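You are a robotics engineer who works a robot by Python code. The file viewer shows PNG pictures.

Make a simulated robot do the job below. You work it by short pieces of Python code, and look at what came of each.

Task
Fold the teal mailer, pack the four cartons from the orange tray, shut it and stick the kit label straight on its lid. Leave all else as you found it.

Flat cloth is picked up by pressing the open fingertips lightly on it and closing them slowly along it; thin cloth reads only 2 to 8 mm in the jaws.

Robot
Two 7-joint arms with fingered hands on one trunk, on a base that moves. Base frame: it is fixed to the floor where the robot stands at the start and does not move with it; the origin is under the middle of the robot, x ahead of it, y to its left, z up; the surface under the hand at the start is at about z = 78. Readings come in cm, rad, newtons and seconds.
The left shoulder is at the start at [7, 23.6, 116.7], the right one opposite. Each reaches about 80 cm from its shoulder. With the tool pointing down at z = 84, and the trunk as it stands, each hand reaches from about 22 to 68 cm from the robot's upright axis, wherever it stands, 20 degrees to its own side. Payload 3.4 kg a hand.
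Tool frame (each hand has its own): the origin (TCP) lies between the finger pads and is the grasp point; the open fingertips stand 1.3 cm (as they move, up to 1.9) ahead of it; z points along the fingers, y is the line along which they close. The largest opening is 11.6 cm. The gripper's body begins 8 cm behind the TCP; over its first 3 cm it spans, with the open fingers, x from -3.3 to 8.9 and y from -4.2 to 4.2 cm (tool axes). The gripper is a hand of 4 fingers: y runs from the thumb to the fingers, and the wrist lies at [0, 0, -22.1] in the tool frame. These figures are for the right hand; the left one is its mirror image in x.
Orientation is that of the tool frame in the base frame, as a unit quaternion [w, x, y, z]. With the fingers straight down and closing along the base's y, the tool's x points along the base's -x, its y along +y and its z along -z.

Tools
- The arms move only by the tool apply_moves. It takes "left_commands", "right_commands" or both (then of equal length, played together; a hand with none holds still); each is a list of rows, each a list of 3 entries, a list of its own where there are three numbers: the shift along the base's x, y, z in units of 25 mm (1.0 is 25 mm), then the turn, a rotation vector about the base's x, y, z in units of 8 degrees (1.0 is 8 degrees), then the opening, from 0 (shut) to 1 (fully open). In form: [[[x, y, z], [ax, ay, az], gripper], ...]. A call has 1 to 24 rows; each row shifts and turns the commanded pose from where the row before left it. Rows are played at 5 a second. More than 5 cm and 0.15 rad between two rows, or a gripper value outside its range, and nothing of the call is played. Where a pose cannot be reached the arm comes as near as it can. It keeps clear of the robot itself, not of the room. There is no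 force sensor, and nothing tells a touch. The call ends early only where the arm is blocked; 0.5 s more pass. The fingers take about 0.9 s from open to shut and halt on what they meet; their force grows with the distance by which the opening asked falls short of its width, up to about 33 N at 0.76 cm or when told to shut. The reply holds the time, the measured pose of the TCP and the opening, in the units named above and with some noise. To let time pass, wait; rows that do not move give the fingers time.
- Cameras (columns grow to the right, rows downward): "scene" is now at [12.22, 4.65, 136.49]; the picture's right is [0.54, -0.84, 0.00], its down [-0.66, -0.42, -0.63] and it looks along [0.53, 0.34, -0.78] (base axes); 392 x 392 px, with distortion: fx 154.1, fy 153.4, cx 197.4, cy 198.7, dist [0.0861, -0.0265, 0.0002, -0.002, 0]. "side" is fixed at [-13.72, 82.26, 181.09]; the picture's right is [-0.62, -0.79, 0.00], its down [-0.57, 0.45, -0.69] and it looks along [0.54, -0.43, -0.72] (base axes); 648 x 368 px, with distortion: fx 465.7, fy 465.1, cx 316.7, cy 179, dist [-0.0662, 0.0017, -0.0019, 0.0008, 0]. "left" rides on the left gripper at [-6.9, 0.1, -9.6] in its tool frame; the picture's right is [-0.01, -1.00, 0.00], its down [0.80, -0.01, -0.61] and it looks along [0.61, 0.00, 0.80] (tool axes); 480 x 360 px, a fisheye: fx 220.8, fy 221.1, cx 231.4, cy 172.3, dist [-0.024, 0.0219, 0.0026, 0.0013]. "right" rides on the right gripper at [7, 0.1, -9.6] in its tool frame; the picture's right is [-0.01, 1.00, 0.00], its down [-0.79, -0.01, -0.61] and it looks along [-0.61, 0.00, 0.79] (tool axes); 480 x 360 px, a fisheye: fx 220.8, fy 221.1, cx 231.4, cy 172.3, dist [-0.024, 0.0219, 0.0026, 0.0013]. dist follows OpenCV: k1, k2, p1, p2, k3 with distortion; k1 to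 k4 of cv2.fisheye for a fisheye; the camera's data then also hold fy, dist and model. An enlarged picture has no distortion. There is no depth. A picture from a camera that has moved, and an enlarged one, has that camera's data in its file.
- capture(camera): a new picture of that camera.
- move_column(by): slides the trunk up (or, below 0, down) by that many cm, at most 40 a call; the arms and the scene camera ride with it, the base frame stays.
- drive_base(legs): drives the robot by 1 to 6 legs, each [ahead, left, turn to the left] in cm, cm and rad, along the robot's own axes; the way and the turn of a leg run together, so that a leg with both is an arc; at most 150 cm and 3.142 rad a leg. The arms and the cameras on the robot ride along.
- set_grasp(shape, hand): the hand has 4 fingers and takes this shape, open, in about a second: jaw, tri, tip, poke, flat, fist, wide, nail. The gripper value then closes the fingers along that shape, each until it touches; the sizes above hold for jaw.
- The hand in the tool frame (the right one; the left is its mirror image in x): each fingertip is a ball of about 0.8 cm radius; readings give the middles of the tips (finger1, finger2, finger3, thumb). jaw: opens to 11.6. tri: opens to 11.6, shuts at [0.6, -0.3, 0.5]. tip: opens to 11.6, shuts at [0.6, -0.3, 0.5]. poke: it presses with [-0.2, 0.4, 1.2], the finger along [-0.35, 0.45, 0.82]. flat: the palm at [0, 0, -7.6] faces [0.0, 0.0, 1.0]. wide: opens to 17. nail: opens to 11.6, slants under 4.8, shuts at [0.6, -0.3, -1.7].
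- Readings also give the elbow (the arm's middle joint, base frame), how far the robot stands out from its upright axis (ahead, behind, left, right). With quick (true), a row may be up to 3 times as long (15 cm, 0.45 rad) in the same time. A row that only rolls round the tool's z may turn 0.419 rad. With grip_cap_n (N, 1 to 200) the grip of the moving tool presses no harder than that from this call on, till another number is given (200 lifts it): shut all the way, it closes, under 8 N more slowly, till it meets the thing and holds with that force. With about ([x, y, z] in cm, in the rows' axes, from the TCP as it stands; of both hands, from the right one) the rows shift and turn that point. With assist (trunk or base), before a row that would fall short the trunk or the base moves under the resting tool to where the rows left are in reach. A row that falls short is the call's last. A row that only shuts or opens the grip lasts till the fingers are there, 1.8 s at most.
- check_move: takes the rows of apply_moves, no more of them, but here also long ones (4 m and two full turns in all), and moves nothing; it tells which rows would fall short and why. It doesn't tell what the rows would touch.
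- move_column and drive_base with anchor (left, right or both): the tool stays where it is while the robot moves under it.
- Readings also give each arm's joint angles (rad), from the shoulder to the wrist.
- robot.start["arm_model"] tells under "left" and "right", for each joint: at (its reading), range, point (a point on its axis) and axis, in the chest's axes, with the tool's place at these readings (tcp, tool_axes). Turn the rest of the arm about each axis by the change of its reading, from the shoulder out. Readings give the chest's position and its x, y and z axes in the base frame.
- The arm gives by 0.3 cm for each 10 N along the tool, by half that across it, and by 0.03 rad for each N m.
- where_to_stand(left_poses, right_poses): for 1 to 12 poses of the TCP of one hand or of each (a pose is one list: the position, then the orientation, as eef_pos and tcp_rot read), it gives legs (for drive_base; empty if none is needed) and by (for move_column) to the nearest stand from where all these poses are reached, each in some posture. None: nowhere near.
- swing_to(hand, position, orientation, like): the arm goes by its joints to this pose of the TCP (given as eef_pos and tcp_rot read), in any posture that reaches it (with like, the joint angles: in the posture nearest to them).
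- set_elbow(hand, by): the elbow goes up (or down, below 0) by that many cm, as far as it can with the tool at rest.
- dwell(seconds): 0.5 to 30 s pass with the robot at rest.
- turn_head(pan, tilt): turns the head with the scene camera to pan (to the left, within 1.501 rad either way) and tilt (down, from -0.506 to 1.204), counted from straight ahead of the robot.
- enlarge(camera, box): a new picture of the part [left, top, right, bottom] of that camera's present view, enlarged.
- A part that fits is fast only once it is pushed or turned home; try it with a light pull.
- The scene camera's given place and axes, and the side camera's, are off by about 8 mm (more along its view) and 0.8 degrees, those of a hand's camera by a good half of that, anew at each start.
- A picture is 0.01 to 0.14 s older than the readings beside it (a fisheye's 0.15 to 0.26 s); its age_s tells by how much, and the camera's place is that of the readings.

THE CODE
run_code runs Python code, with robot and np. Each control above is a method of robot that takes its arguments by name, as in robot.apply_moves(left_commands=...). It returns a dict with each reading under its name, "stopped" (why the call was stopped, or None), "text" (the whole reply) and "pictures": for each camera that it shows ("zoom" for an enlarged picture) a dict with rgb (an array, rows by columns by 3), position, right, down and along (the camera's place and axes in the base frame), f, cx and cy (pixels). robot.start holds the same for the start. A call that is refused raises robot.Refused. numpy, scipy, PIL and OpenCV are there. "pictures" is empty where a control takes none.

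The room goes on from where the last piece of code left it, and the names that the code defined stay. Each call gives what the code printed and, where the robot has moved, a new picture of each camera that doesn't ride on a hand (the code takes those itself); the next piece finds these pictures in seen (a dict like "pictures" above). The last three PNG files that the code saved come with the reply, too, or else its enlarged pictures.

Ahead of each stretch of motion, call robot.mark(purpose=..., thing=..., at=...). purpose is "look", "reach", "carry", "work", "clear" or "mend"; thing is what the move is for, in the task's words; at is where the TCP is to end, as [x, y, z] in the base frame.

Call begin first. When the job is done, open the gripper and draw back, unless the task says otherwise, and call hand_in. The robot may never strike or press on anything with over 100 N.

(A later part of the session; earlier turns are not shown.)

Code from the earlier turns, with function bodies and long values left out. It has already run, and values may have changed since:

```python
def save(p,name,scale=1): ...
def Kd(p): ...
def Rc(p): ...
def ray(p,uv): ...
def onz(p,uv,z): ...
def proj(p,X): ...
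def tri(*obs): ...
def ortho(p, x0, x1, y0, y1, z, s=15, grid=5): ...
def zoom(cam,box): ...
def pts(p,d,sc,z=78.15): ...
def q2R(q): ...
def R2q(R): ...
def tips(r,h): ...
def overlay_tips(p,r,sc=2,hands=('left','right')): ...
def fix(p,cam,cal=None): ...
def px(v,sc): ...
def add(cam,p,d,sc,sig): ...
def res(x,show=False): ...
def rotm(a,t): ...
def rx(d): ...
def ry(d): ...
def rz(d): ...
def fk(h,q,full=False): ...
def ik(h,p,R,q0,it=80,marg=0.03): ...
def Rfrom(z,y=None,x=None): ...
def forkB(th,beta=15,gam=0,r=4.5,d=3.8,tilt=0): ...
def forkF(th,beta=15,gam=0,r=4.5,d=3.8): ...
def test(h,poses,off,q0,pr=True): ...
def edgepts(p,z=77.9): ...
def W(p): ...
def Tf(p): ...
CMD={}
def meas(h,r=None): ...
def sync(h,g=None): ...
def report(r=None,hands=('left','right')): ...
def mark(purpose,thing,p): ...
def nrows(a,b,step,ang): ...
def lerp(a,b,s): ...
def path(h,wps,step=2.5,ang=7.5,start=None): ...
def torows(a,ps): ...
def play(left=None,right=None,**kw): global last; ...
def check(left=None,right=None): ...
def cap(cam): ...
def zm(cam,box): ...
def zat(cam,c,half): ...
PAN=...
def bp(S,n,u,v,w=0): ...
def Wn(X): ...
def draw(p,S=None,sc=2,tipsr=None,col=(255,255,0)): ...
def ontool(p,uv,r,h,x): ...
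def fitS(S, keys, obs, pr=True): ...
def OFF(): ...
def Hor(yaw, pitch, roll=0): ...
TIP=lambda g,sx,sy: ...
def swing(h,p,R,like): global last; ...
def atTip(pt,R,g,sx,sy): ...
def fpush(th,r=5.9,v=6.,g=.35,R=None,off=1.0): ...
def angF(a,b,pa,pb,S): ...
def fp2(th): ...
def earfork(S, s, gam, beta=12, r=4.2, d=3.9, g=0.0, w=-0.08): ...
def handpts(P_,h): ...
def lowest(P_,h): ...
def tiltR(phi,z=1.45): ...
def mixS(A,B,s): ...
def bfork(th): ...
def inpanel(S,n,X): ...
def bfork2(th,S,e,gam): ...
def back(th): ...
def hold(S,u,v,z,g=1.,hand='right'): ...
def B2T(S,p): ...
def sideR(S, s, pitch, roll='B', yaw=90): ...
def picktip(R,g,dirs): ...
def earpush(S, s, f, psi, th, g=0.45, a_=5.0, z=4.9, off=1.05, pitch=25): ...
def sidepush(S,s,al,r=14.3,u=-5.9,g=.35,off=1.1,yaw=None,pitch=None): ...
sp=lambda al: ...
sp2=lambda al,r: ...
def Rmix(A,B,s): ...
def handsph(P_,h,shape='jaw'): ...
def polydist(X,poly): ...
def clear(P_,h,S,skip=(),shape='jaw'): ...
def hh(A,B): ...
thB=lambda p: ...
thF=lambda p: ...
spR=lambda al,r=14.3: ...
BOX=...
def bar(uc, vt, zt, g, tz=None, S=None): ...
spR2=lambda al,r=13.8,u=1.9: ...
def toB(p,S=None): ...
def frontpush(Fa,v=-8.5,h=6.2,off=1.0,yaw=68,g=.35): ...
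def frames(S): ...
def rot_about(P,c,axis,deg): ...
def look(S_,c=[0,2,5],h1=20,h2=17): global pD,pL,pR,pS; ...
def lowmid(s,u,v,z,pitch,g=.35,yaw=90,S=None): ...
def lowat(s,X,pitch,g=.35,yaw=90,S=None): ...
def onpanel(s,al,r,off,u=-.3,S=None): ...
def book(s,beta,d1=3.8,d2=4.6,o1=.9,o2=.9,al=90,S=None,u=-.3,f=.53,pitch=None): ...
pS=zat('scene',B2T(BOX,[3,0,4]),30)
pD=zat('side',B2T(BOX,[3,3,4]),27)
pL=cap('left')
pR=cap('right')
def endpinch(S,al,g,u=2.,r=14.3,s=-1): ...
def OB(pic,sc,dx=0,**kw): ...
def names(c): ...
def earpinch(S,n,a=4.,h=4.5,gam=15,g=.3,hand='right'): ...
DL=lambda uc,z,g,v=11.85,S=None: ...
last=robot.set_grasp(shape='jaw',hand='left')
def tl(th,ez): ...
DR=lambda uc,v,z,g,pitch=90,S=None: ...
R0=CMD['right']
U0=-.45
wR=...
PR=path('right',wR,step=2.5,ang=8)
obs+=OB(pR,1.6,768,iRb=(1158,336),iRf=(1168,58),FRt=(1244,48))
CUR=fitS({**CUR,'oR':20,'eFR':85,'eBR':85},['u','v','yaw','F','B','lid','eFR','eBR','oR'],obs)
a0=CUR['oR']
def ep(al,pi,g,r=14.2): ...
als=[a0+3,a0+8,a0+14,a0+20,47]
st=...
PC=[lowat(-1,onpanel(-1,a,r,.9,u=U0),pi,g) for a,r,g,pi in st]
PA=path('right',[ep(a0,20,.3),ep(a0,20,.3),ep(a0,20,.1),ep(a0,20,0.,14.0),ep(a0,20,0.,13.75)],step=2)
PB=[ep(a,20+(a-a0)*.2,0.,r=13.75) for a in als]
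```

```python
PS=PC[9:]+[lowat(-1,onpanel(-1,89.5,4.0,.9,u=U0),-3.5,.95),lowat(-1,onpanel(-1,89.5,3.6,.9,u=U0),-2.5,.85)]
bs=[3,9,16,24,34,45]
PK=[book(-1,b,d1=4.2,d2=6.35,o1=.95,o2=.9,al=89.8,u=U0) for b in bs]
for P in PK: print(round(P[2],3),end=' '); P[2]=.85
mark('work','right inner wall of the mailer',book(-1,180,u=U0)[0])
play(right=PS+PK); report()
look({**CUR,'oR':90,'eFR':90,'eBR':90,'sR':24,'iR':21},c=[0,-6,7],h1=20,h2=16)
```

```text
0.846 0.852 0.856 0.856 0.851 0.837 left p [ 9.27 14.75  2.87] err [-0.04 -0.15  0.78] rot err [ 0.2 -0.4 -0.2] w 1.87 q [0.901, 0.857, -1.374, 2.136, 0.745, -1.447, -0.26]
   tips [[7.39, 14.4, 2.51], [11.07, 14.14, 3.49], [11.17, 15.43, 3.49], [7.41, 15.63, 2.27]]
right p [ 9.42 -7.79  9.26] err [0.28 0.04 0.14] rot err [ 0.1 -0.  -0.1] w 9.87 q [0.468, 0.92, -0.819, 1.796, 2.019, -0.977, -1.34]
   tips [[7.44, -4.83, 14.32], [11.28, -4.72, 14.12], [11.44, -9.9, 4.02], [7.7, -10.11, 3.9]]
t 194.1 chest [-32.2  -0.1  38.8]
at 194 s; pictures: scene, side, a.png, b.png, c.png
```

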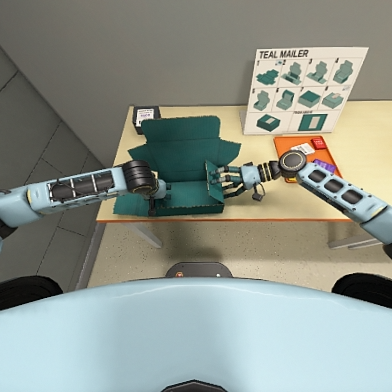

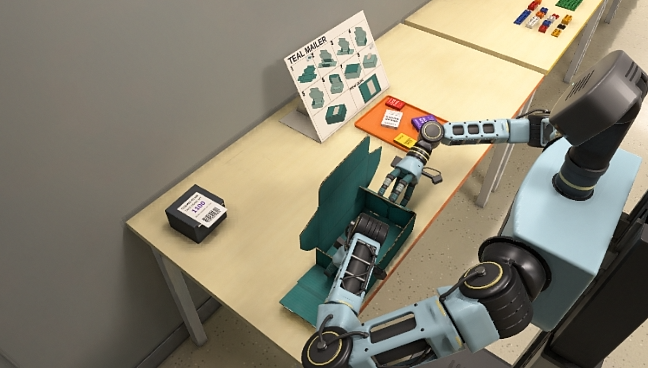

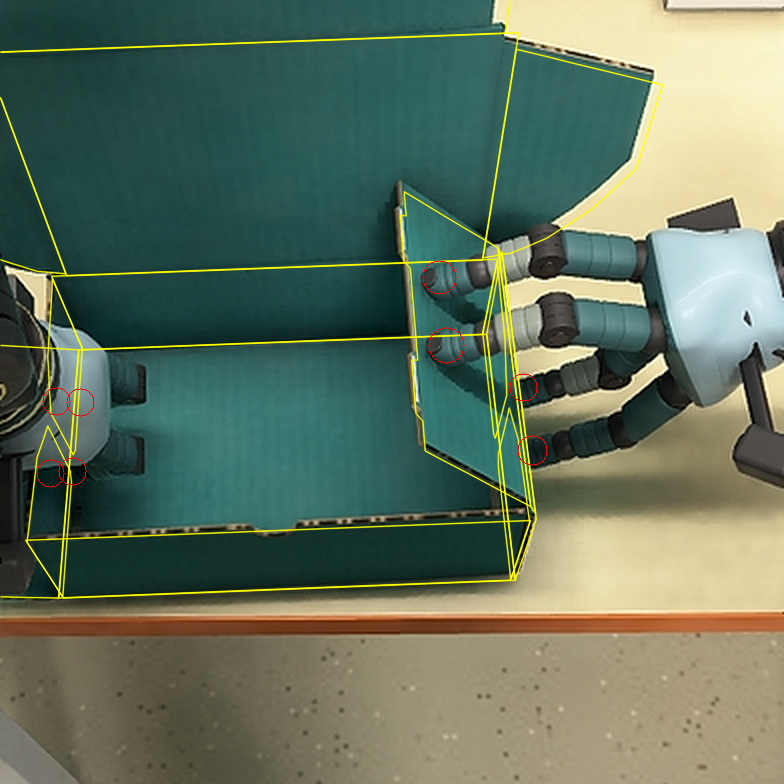

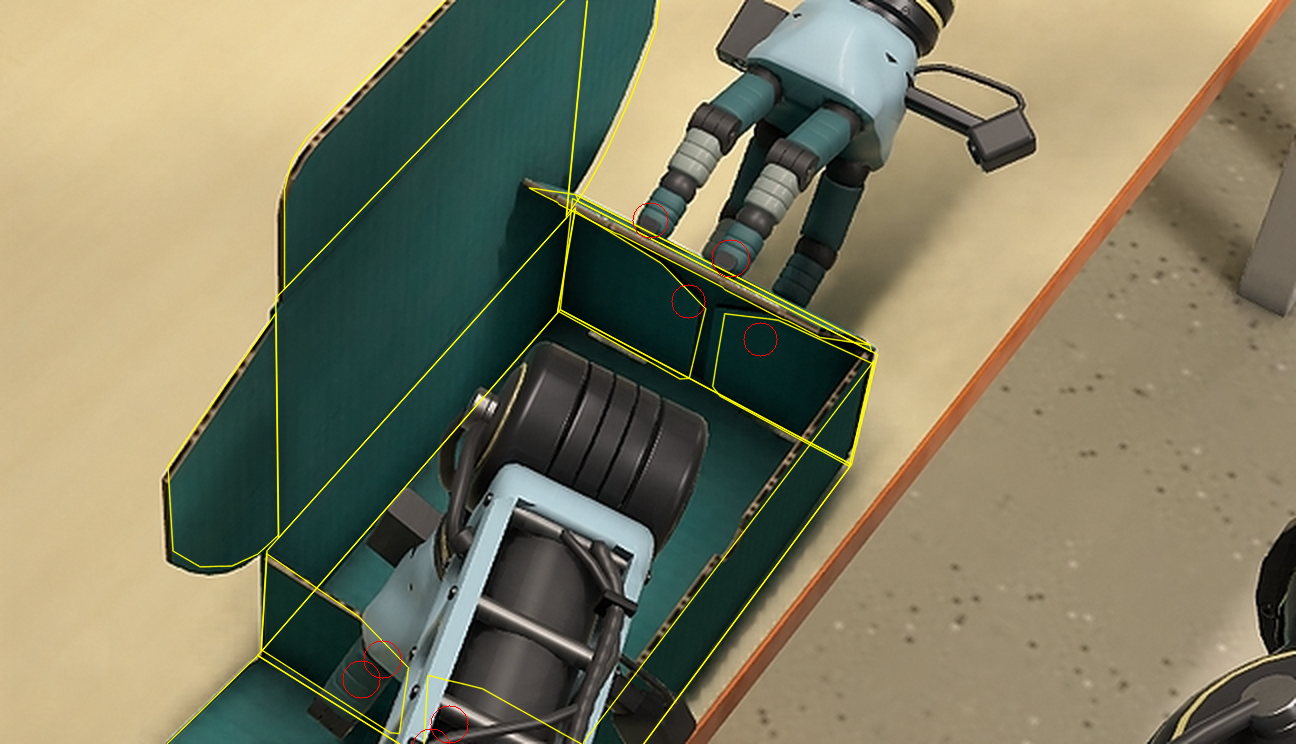

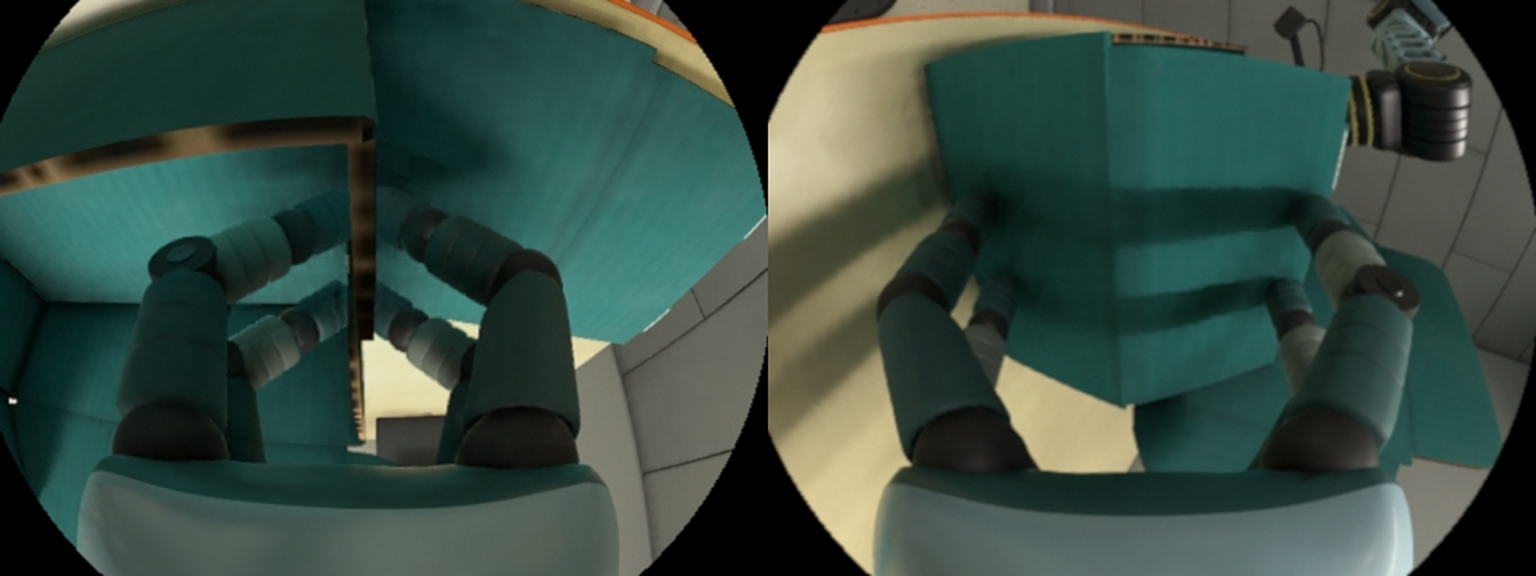

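```python
bs=[(56,6.3),(68,6.2),(80,6.0),(92,5.8),(104,5.6),(116,5.4),(128,5.2),(140,5.0)]
PK=[book(-1,b,d1=4.2,d2=d,o1=.92,o2=.9,al=89.8,u=U0-.15,f=min(b-3,105)/b) for b,d in bs]
for P,(b,d) in zip(PK,bs): print(b,toB(P[0]).round(2),round(P[2],2),round(np.degrees(np.arcsin(-P[1][2,2])),1),clear(P,'right',CUR,skip=('eFR','eBR','oR','sR','iR')),hh(CMD['left'],P))
play(right=PK); report()
look({**CUR,'oR':90,'eFR':90,'eBR':90,'sR':105,'iR':35},c=[0,-6,5],h1=16,h2=13)
```

```text
56 [ -0.6  -10.31   8.62] 0.81 34.9 (2.8, 'base', 'tip') (13.7, 'body', 'tip')
68 [-0.6  -9.88  8.05] 0.76 42.4 (2.4, 'wR', 'box') (12.7, 'pip', 'tip')
80 [-0.6  -9.63  7.4 ] 0.71 49.6 (1.8, 'wR', 'box') (11.9, 'pip', 'tip')
92 [-0.6  -9.53  6.73] 0.64 56.8 (1.8, 'wR', 'box') (11.5, 'pip', 'tip')
104 [-0.6  -9.57  6.09] 0.57 64.0 (1.8, 'wR', 'box') (11.5, 'pip', 'tip')
116 [-0.6  -9.72  5.55] 0.5 70.6 (1.8, 'wR', 'box') (11.9, 'pip', 'tip')
128 [-0.6  -9.97  5.09] 0.43 76.6 (1.8, 'wR', 'box') (12.4, 'pip', 'fin')
140 [ -0.6  -10.29   4.72] 0.35 82.3 (1.8, 'wR', 'box') (12.3, 'pip', 'pip')
left p [ 9.45 14.91  2.79] err [0.14 0.01 0.7 ] rot err [ 0.1 -0.4 -0.1] w 1.88 q [0.897, 0.859, -1.374, 2.135, 0.74, -1.442, -0.257]
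   tips [[7.57, 14.56, 2.43], [11.24, 14.3, 3.41], [11.34, 15.6, 3.41], [7.59, 15.79, 2.18]]
right p [ 9.12 -6.94  4.93] err [0.14 0.23 0.21] rot err [ 0.2 -0.   0.1] w 2.41 q [0.976, 0.611, -1.279, 1.873, 1.15, -1.515, -0.433]
   tips [[7.03, -4.53, 4.54], [10.87, -4.45, 4.56], [11.05, -9.46, 3.96], [7.42, -9.46, 4.01]]
t 196.3 chest [-32.2  -0.   38.8]
at 196 s; pictures: scene, side, a.png, b.png, c.png
```

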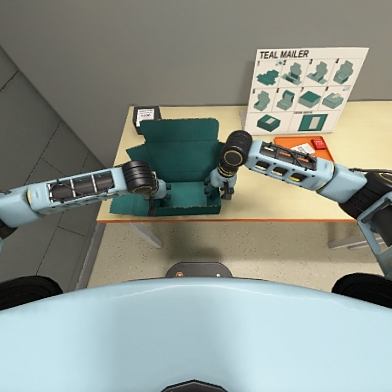

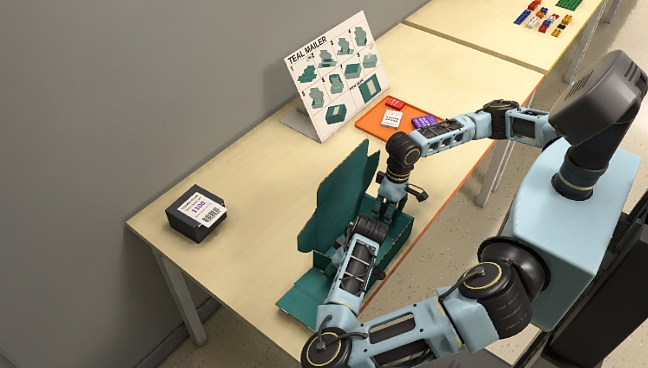

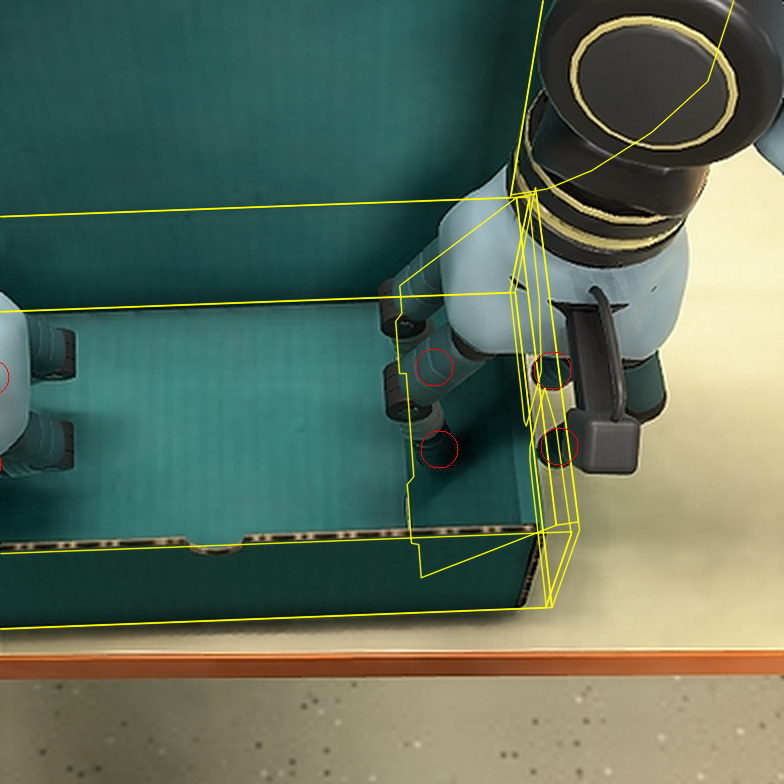

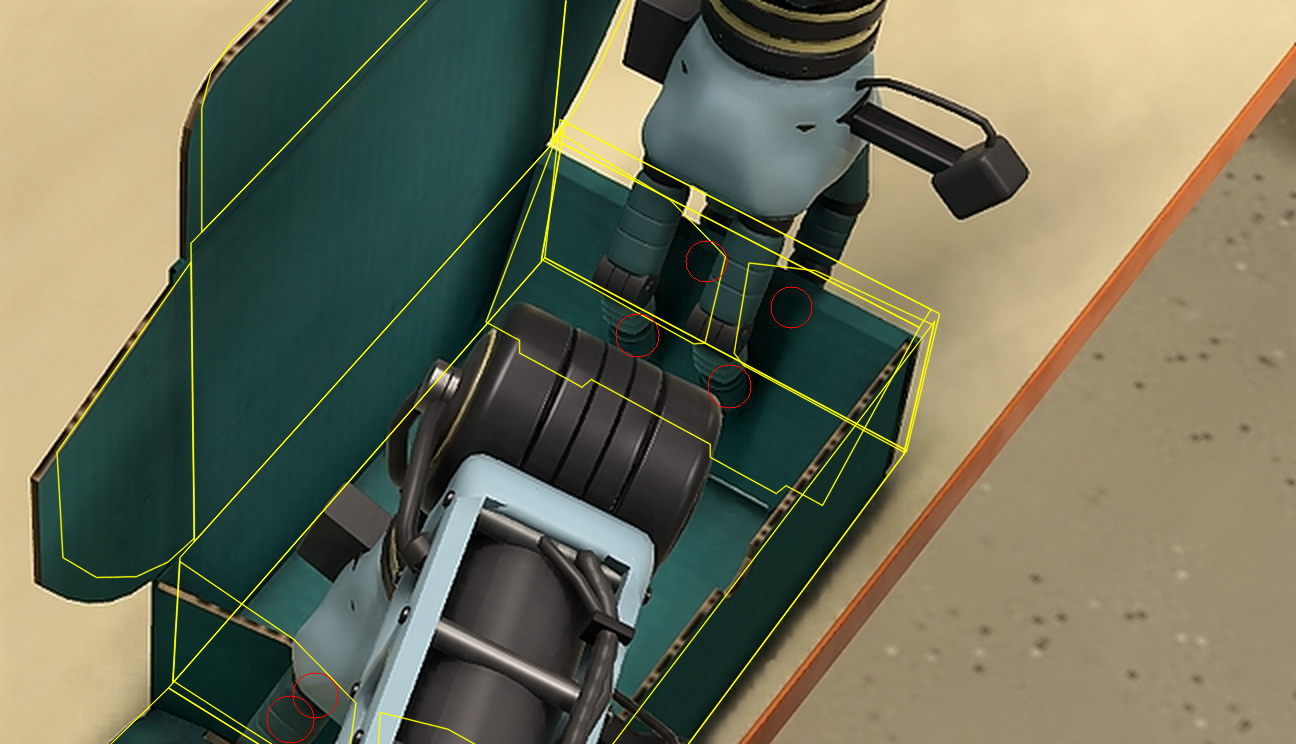

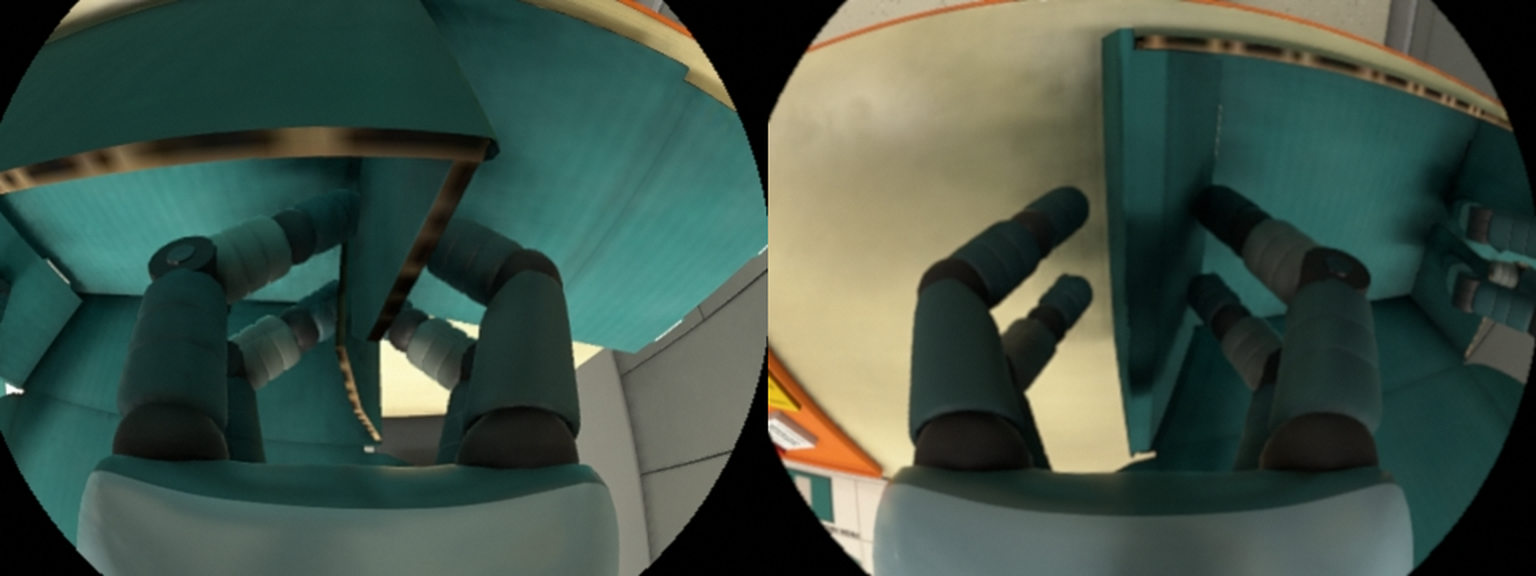

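```python
obs=OB(pS,2,FRt=(534,529),FRb=(521,607))
obs+=OB(pD,2,FRt=(917,340),FRb=(893,470),BLt=(155,581),BLb=(155,708),wL1=(35,478),wL2=(37,580),BRt=(549,148))
obs+=OB(pR,1.6,768,FRt=(1137,42),oRf=(1122,30),FRb=(1104,38),oRb=(1132,452),iRb=(1197,324),BLb=(1412,296),BLt=(1468,358))
obs+=OB(pL,1.6,FLt=(490,147),eFLt=(374,340),eBLt=(341,345),BLt=(378,442),iRb=(80,296))
obs+=[(pR,1.6,'sR',(-7.48,-20.72),(1168-768,52)),(pR,1.6,'sR',(7.48,-20.72),(1151-768,452))]
C2=fitS({**CUR,'v':4.2,'oR':90,'eFR':90,'eBR':90,'sR':105,'iR':40,'eFL':100,'eBL':100},['u','v','yaw','F','B','lid','oR','sR','iR','eFL','eBL','roll'],obs)
q=zat('right',B2T(C2,[-2,-10,3]),9)
save(draw(pR,C2,2.5,last),'a.png'); save(draw(pL,C2,2.5,last),'b.png'); save(q,'c.png',2)
for t in Tf(tips(last,'right')): print(toB(t,C2).round(2),inpanel(C2,'iR',t).round(2),inpanel(C2,'oR',t).round(2))
```

```text
{'u': 9.36, 'v': 4.29, 'yaw': 1.39, 'F': 92.0, 'B': 93.1, 'lid': -2.02, 'oR': 90.54, 'sR': 105.98, 'iR': 42.94, 'eFL': 93.83, 'eBL': 101.14, 'roll': 0.01} res 8.1
[-2.55 -8.76  4.54] [ -2.55 -24.8   -0.47] [ -2.55 -16.42   3.3 ]
[ 1.29 -8.78  4.56] [  1.29 -24.78  -0.47] [  1.29 -16.44   3.28]
[  1.35 -13.79   3.96] [  1.35 -22.75   4.16] [  1.35 -15.79  -1.73]
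[ -2.28 -13.7    4.01] [ -2.28 -22.75   4.05] [ -2.28 -15.84  -1.64]
at 198 s; pictures: a.png, b.png, c.png
```

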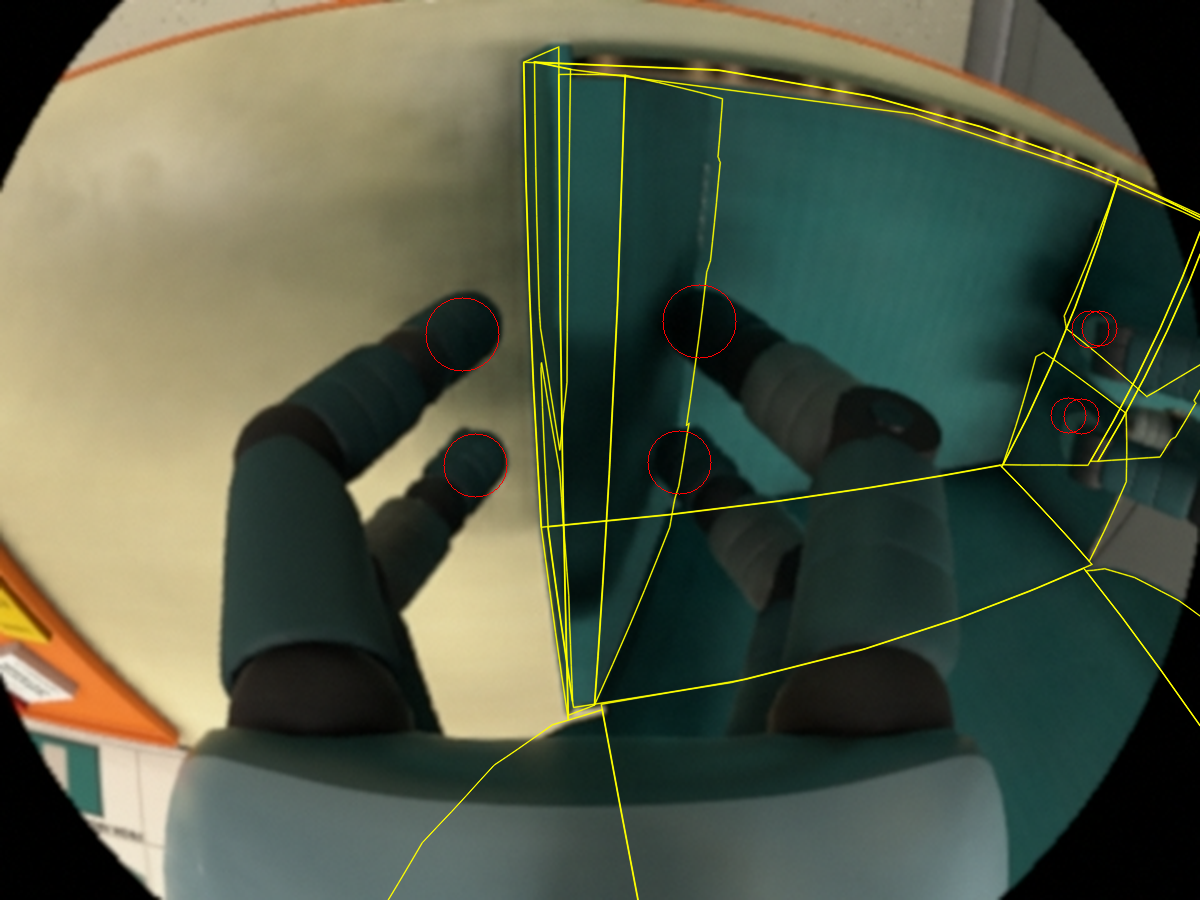

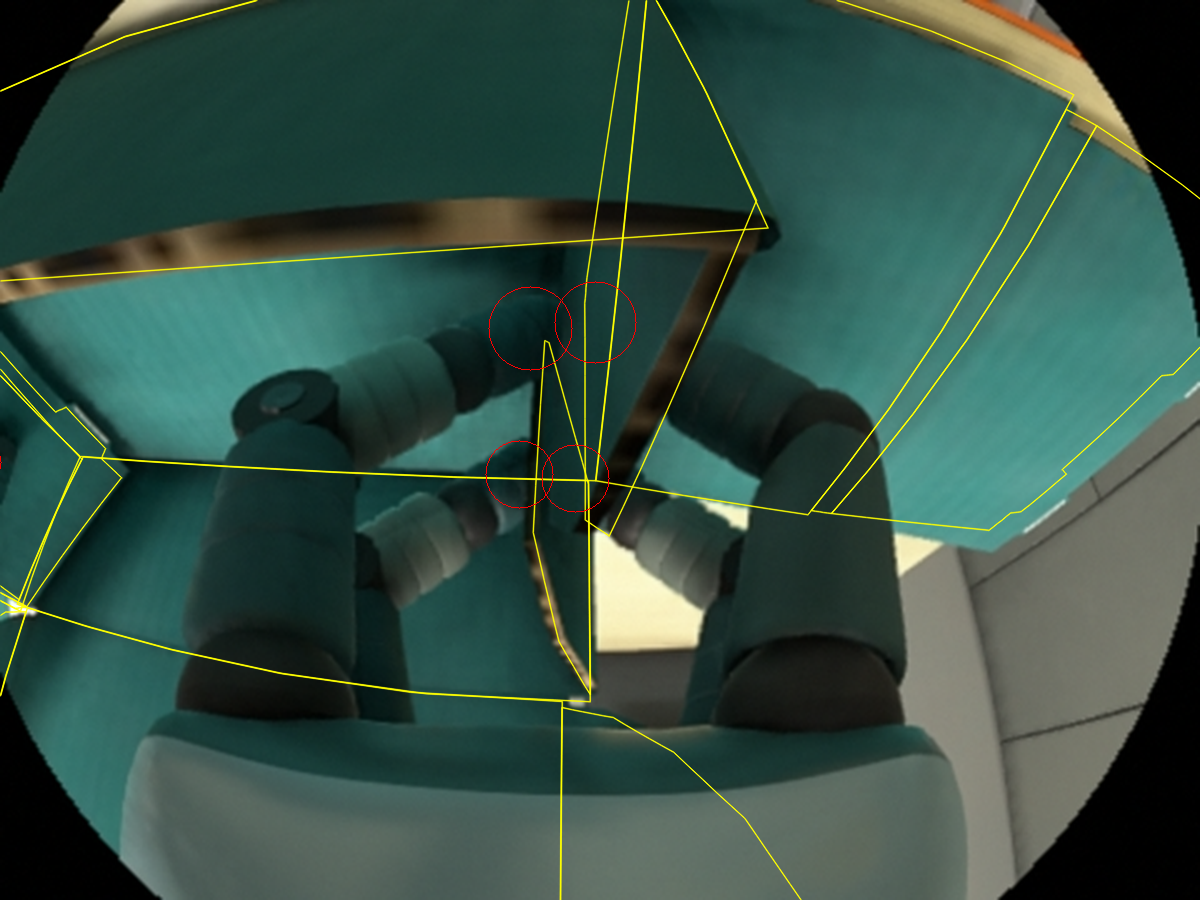

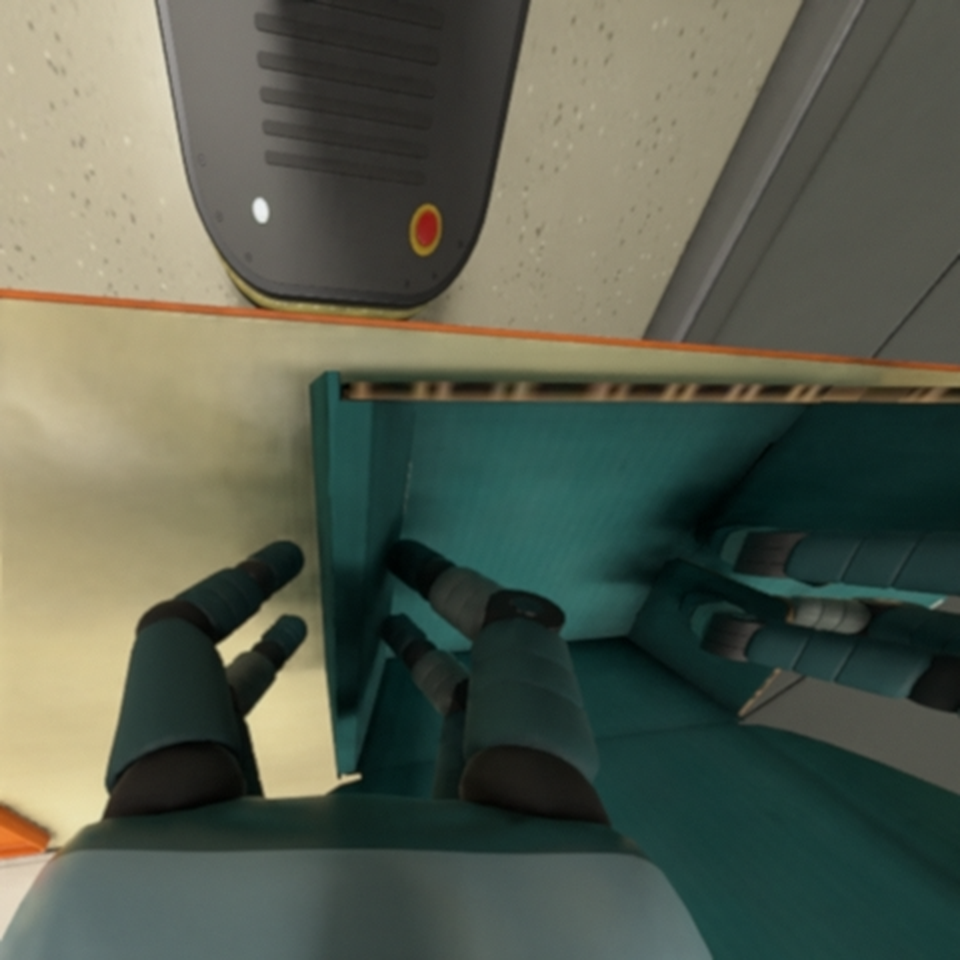

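```python
CUR=C2; CUR['roll']=0; BOX.update({k:CUR[k] for k in ('u','v','yaw')})
U1=-.55
PR=[DR(U1,-11.05,4.15,.29,85),DR(U1,-11.3,4.0,.22,87),DR(U1,-11.55,3.9,.15,89),DR(U1,-11.72,3.8,.08,90),DR(U1,-11.75,3.6,0.,90),DR(U1,-11.75,3.35,0.,90),DR(U1,-11.75,3.3,0.,90)]
L0=CMD['left']; L1=[L0[0]+np.array([0,0,.3]),L0[1],0.]
play(left=[L1],right=PR); report()
look({**CUR,'oR':90,'sR':90,'iR':90},c=[0,-6,4],h1=15,h2=12)
```

```text
left p [ 9.48 15.13  2.95] err [0.17 0.23 0.56] rot err [-0.  -0.3  0. ] w 1.87 q [0.901, 0.859, -1.37, 2.131, 0.75, -1.445, -0.262]
   tips [[7.6, 14.77, 2.59], [11.28, 14.53, 3.57], [11.38, 15.82, 3.57], [7.62, 16.0, 2.35]]
right p [ 9.24 -7.    4.44] err [0.15 0.47 0.64] rot err [ 0.2 -0.4 -0.2] w 0.31 q [1.016, 0.527, -1.337, 1.819, 1.093, -1.62, -0.372]
   tips [[7.4, -6.65, 3.97], [11.18, -6.44, 3.94], [11.14, -8.19, 3.94], [7.5, -8.18, 4.01]]
t 201.9 chest [-32.2   0.2  38.8]
at 202 s; pictures: scene, side, a.png, b.png, c.png
```

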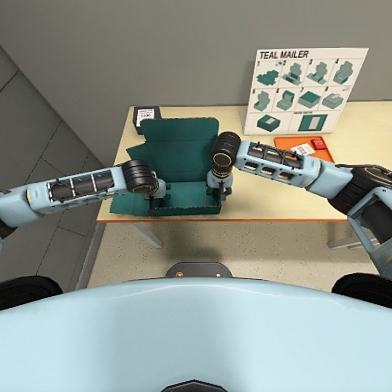

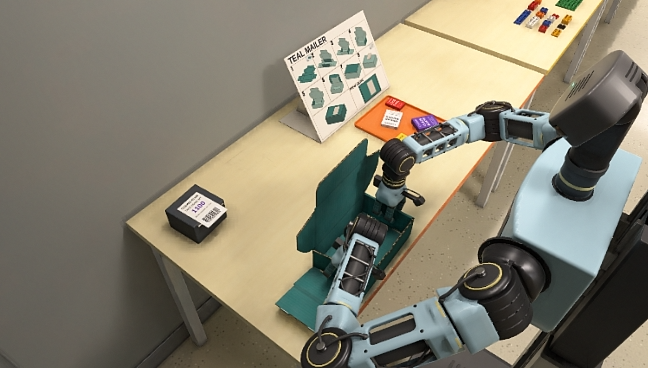

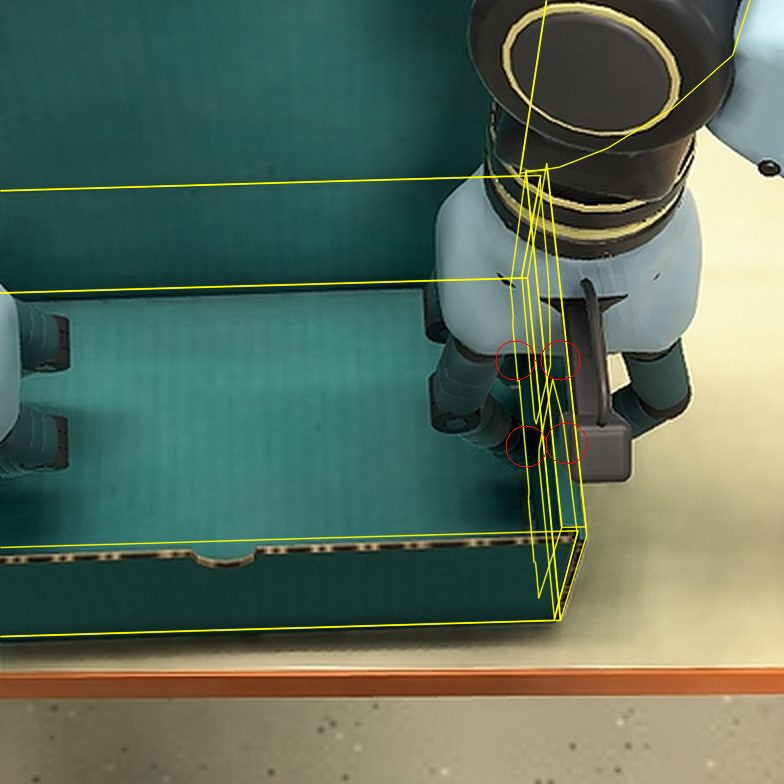

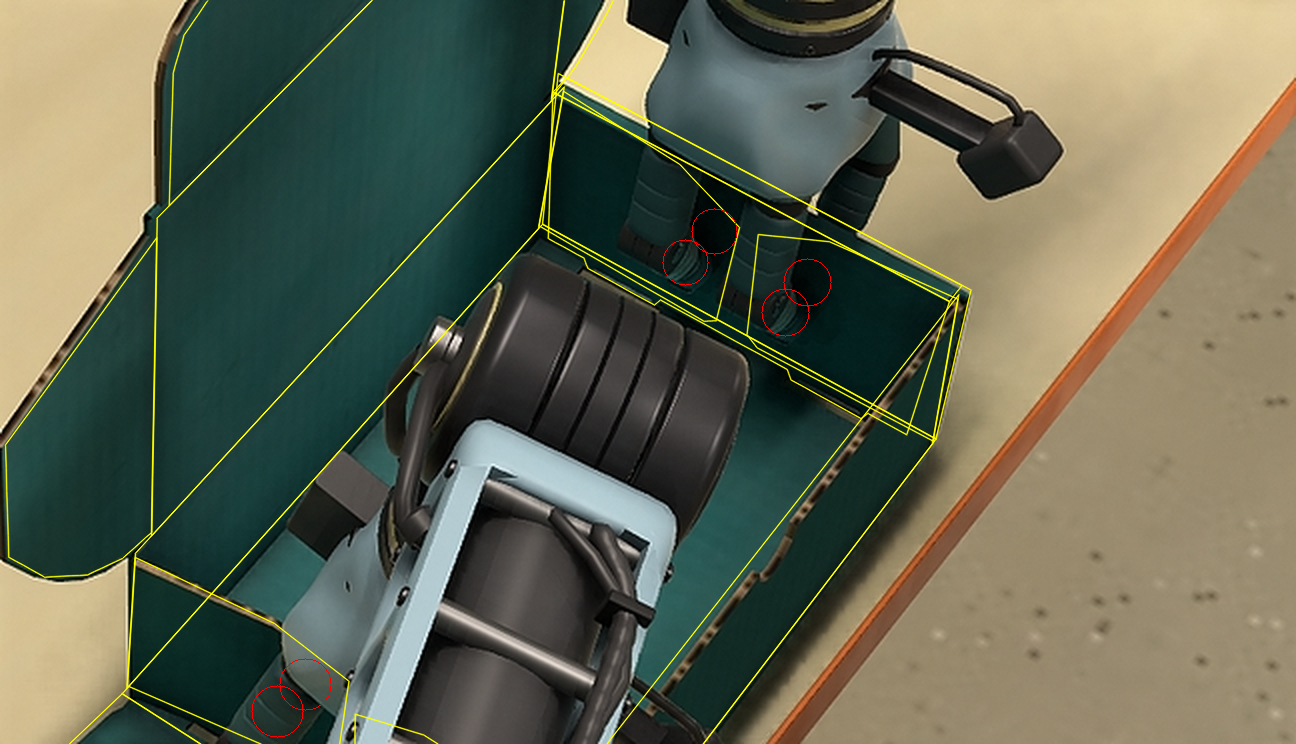

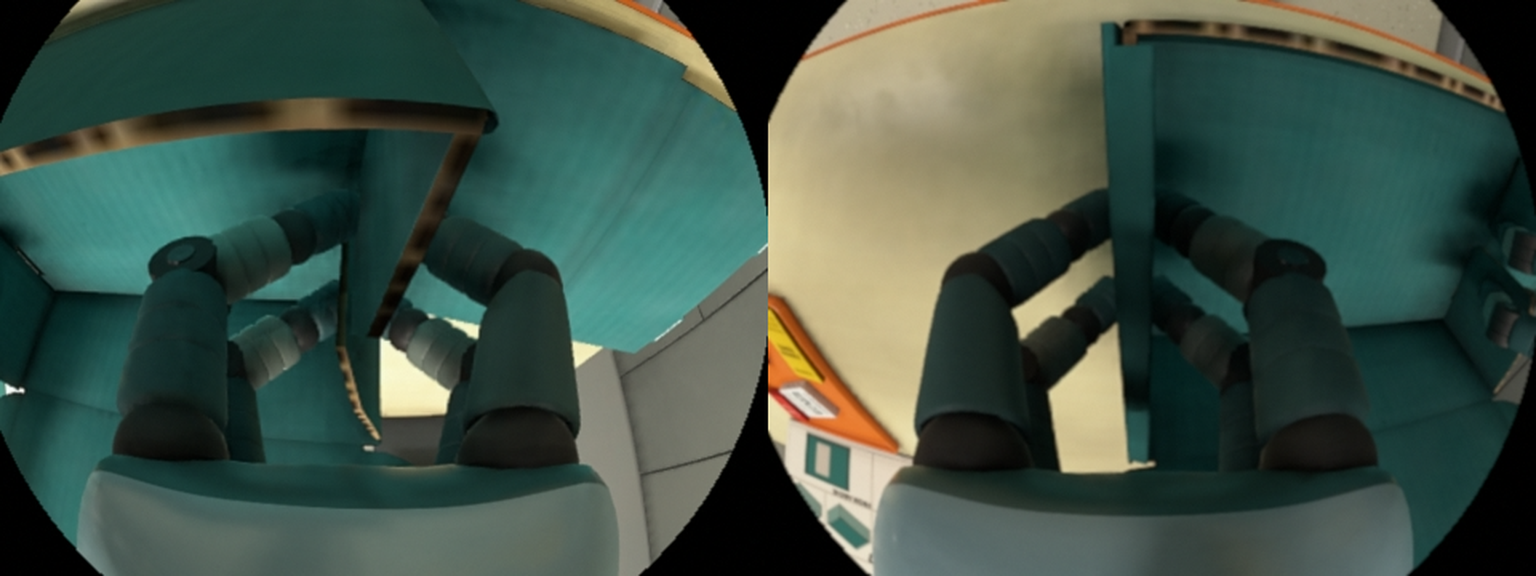

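```python
q1=zat('side',B2T(BOX,[-3,-11.3,.5]),4.5); q2=zat('left',B2T(BOX,[3,-11.3,.5]),4); q3=zat('scene',B2T(BOX,[-2,-11.3,.5]),6)
def br(p,k=2.2): return np.clip(255*(p['rgb']/255.)**.6*1.25,0,255).astype(np.uint8)
save(br(q1),'a.png',2); save(br(q2),'b.png',2); save(br(q3),'c.png',2)
```

```text
at 202 s; pictures: a.png, b.png, c.png
```

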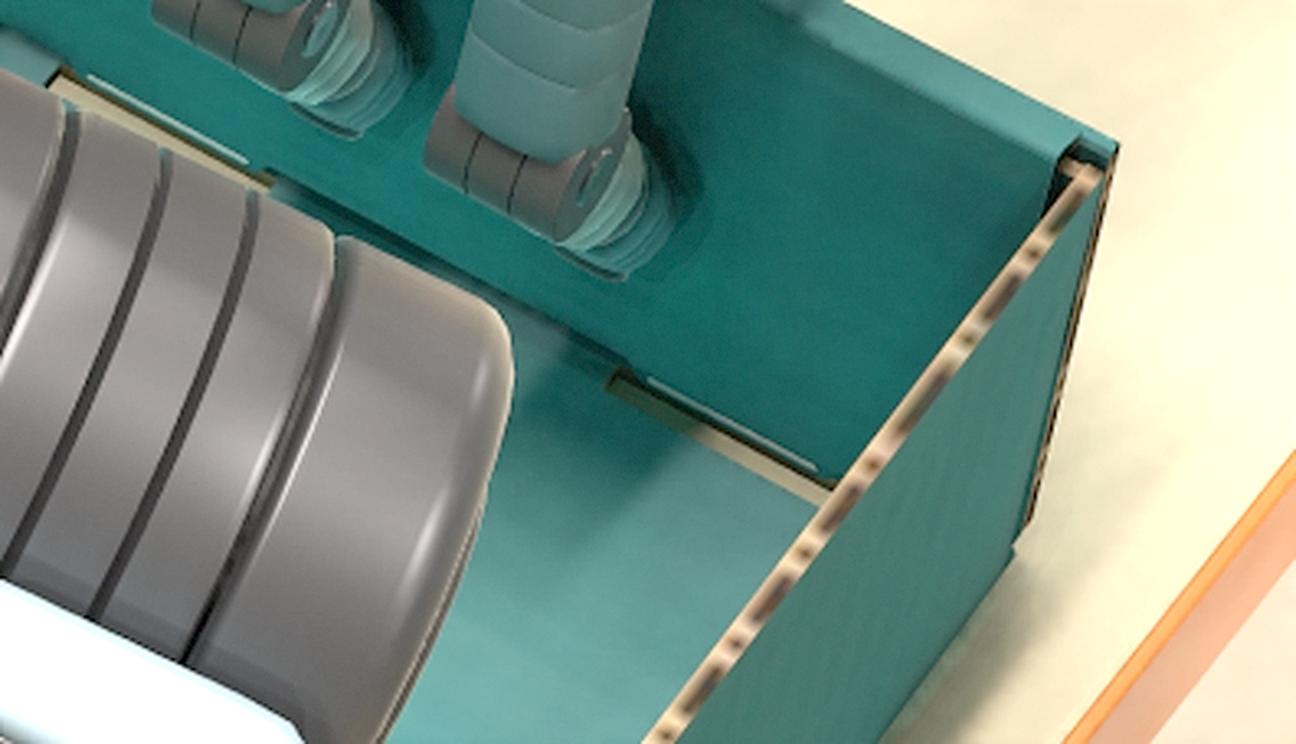

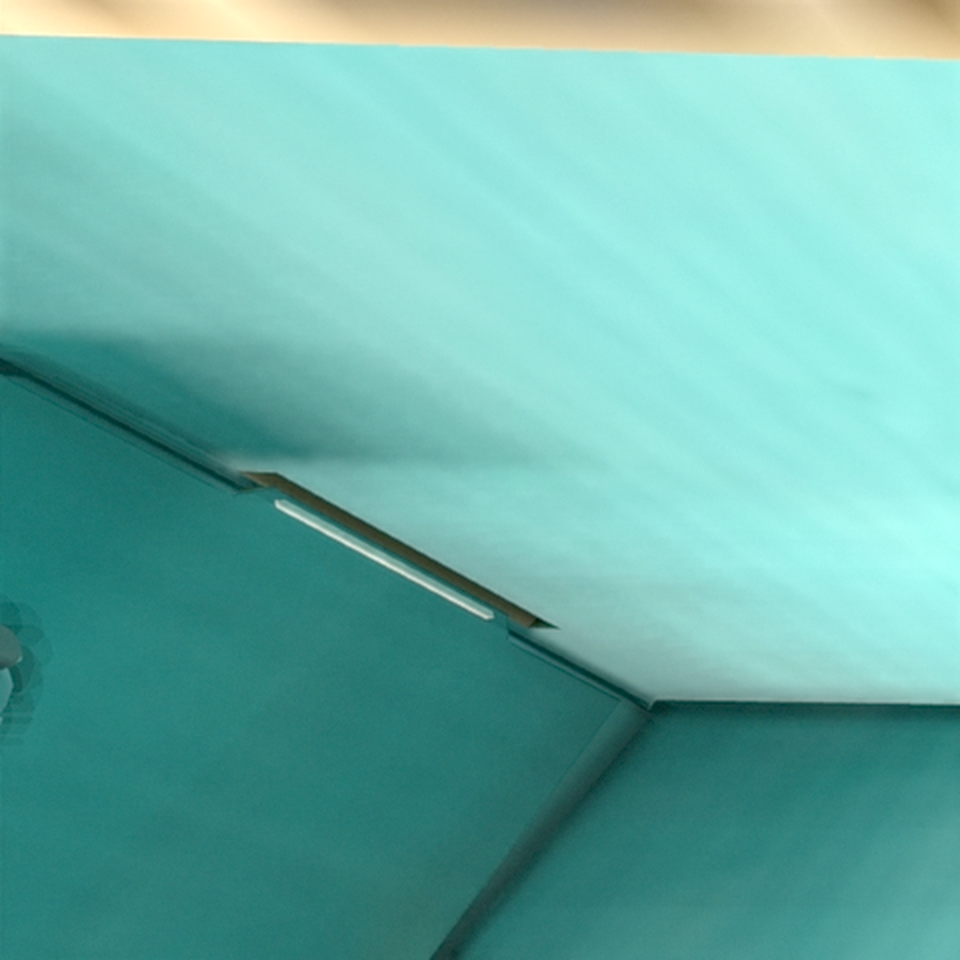

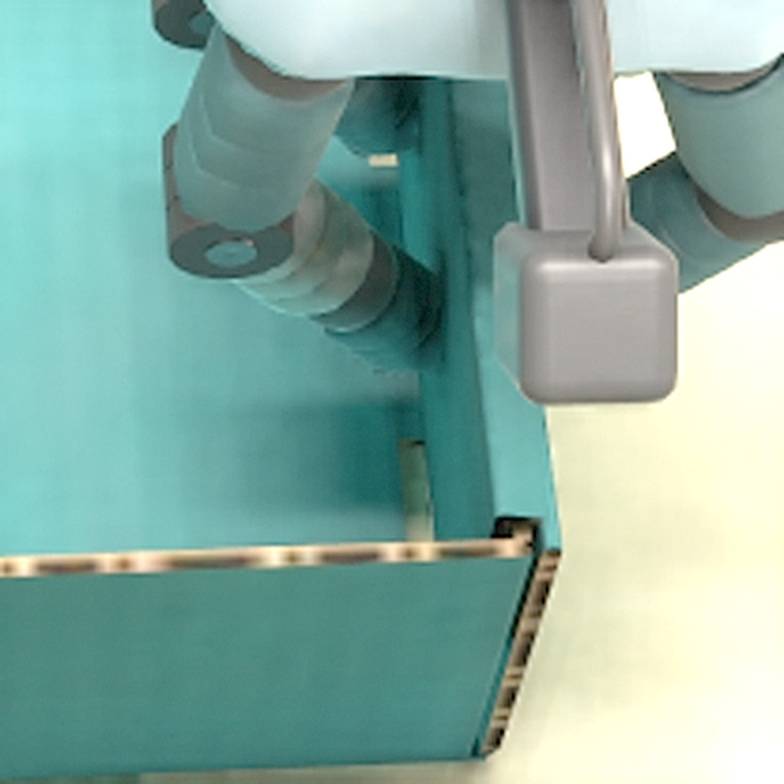

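```python
PR=[DR(U1,-11.6,3.5,.05),DR(U1,-11.6,3.5,.09),DR(U1,-11.6,3.35,.12),DR(U1,-11.6,3.15,.12),DR(U1,-11.6,2.95,.15),DR(U1,-11.6,2.85,.2),DR(U1,-11.6,2.85,.3)]
play(right=PR); report()
q1=zat('side',B2T(BOX,[-3,-11.3,.5]),4.5); q2=zat('left',B2T(BOX,[3,-11.3,.5]),4); pR=cap('right')
save(br(q1),'a.png',2); save(br(q2),'b.png',1.5); save(br(pR),'c.png',2)
```

```text
left p [ 9.38 14.81  2.92] err [ 0.07 -0.1   0.53] rot err [ 0.1 -0.3 -0.1] w 1.87 q [0.899, 0.859, -1.372, 2.136, 0.745, -1.445, -0.257]
   tips [[7.5, 14.45, 2.56], [11.18, 14.2, 3.54], [11.28, 15.49, 3.54], [7.52, 15.68, 2.32]]
right p [ 9.1  -7.26  3.41] err [0.01 0.06 0.06] rot err [-0.1 -0.1 -0.2] w 3.44 q [1.004, 0.524, -1.347, 1.806, 1.077, -1.607, -0.374]
   tips [[7.2, -4.73, 2.88], [10.97, -4.72, 2.89], [10.99, -9.69, 2.94], [7.32, -9.89, 2.81]]
t 204.7 chest [-32.2   0.1  38.7]
at 205 s; pictures: scene, side, a.png, b.png, c.png
```

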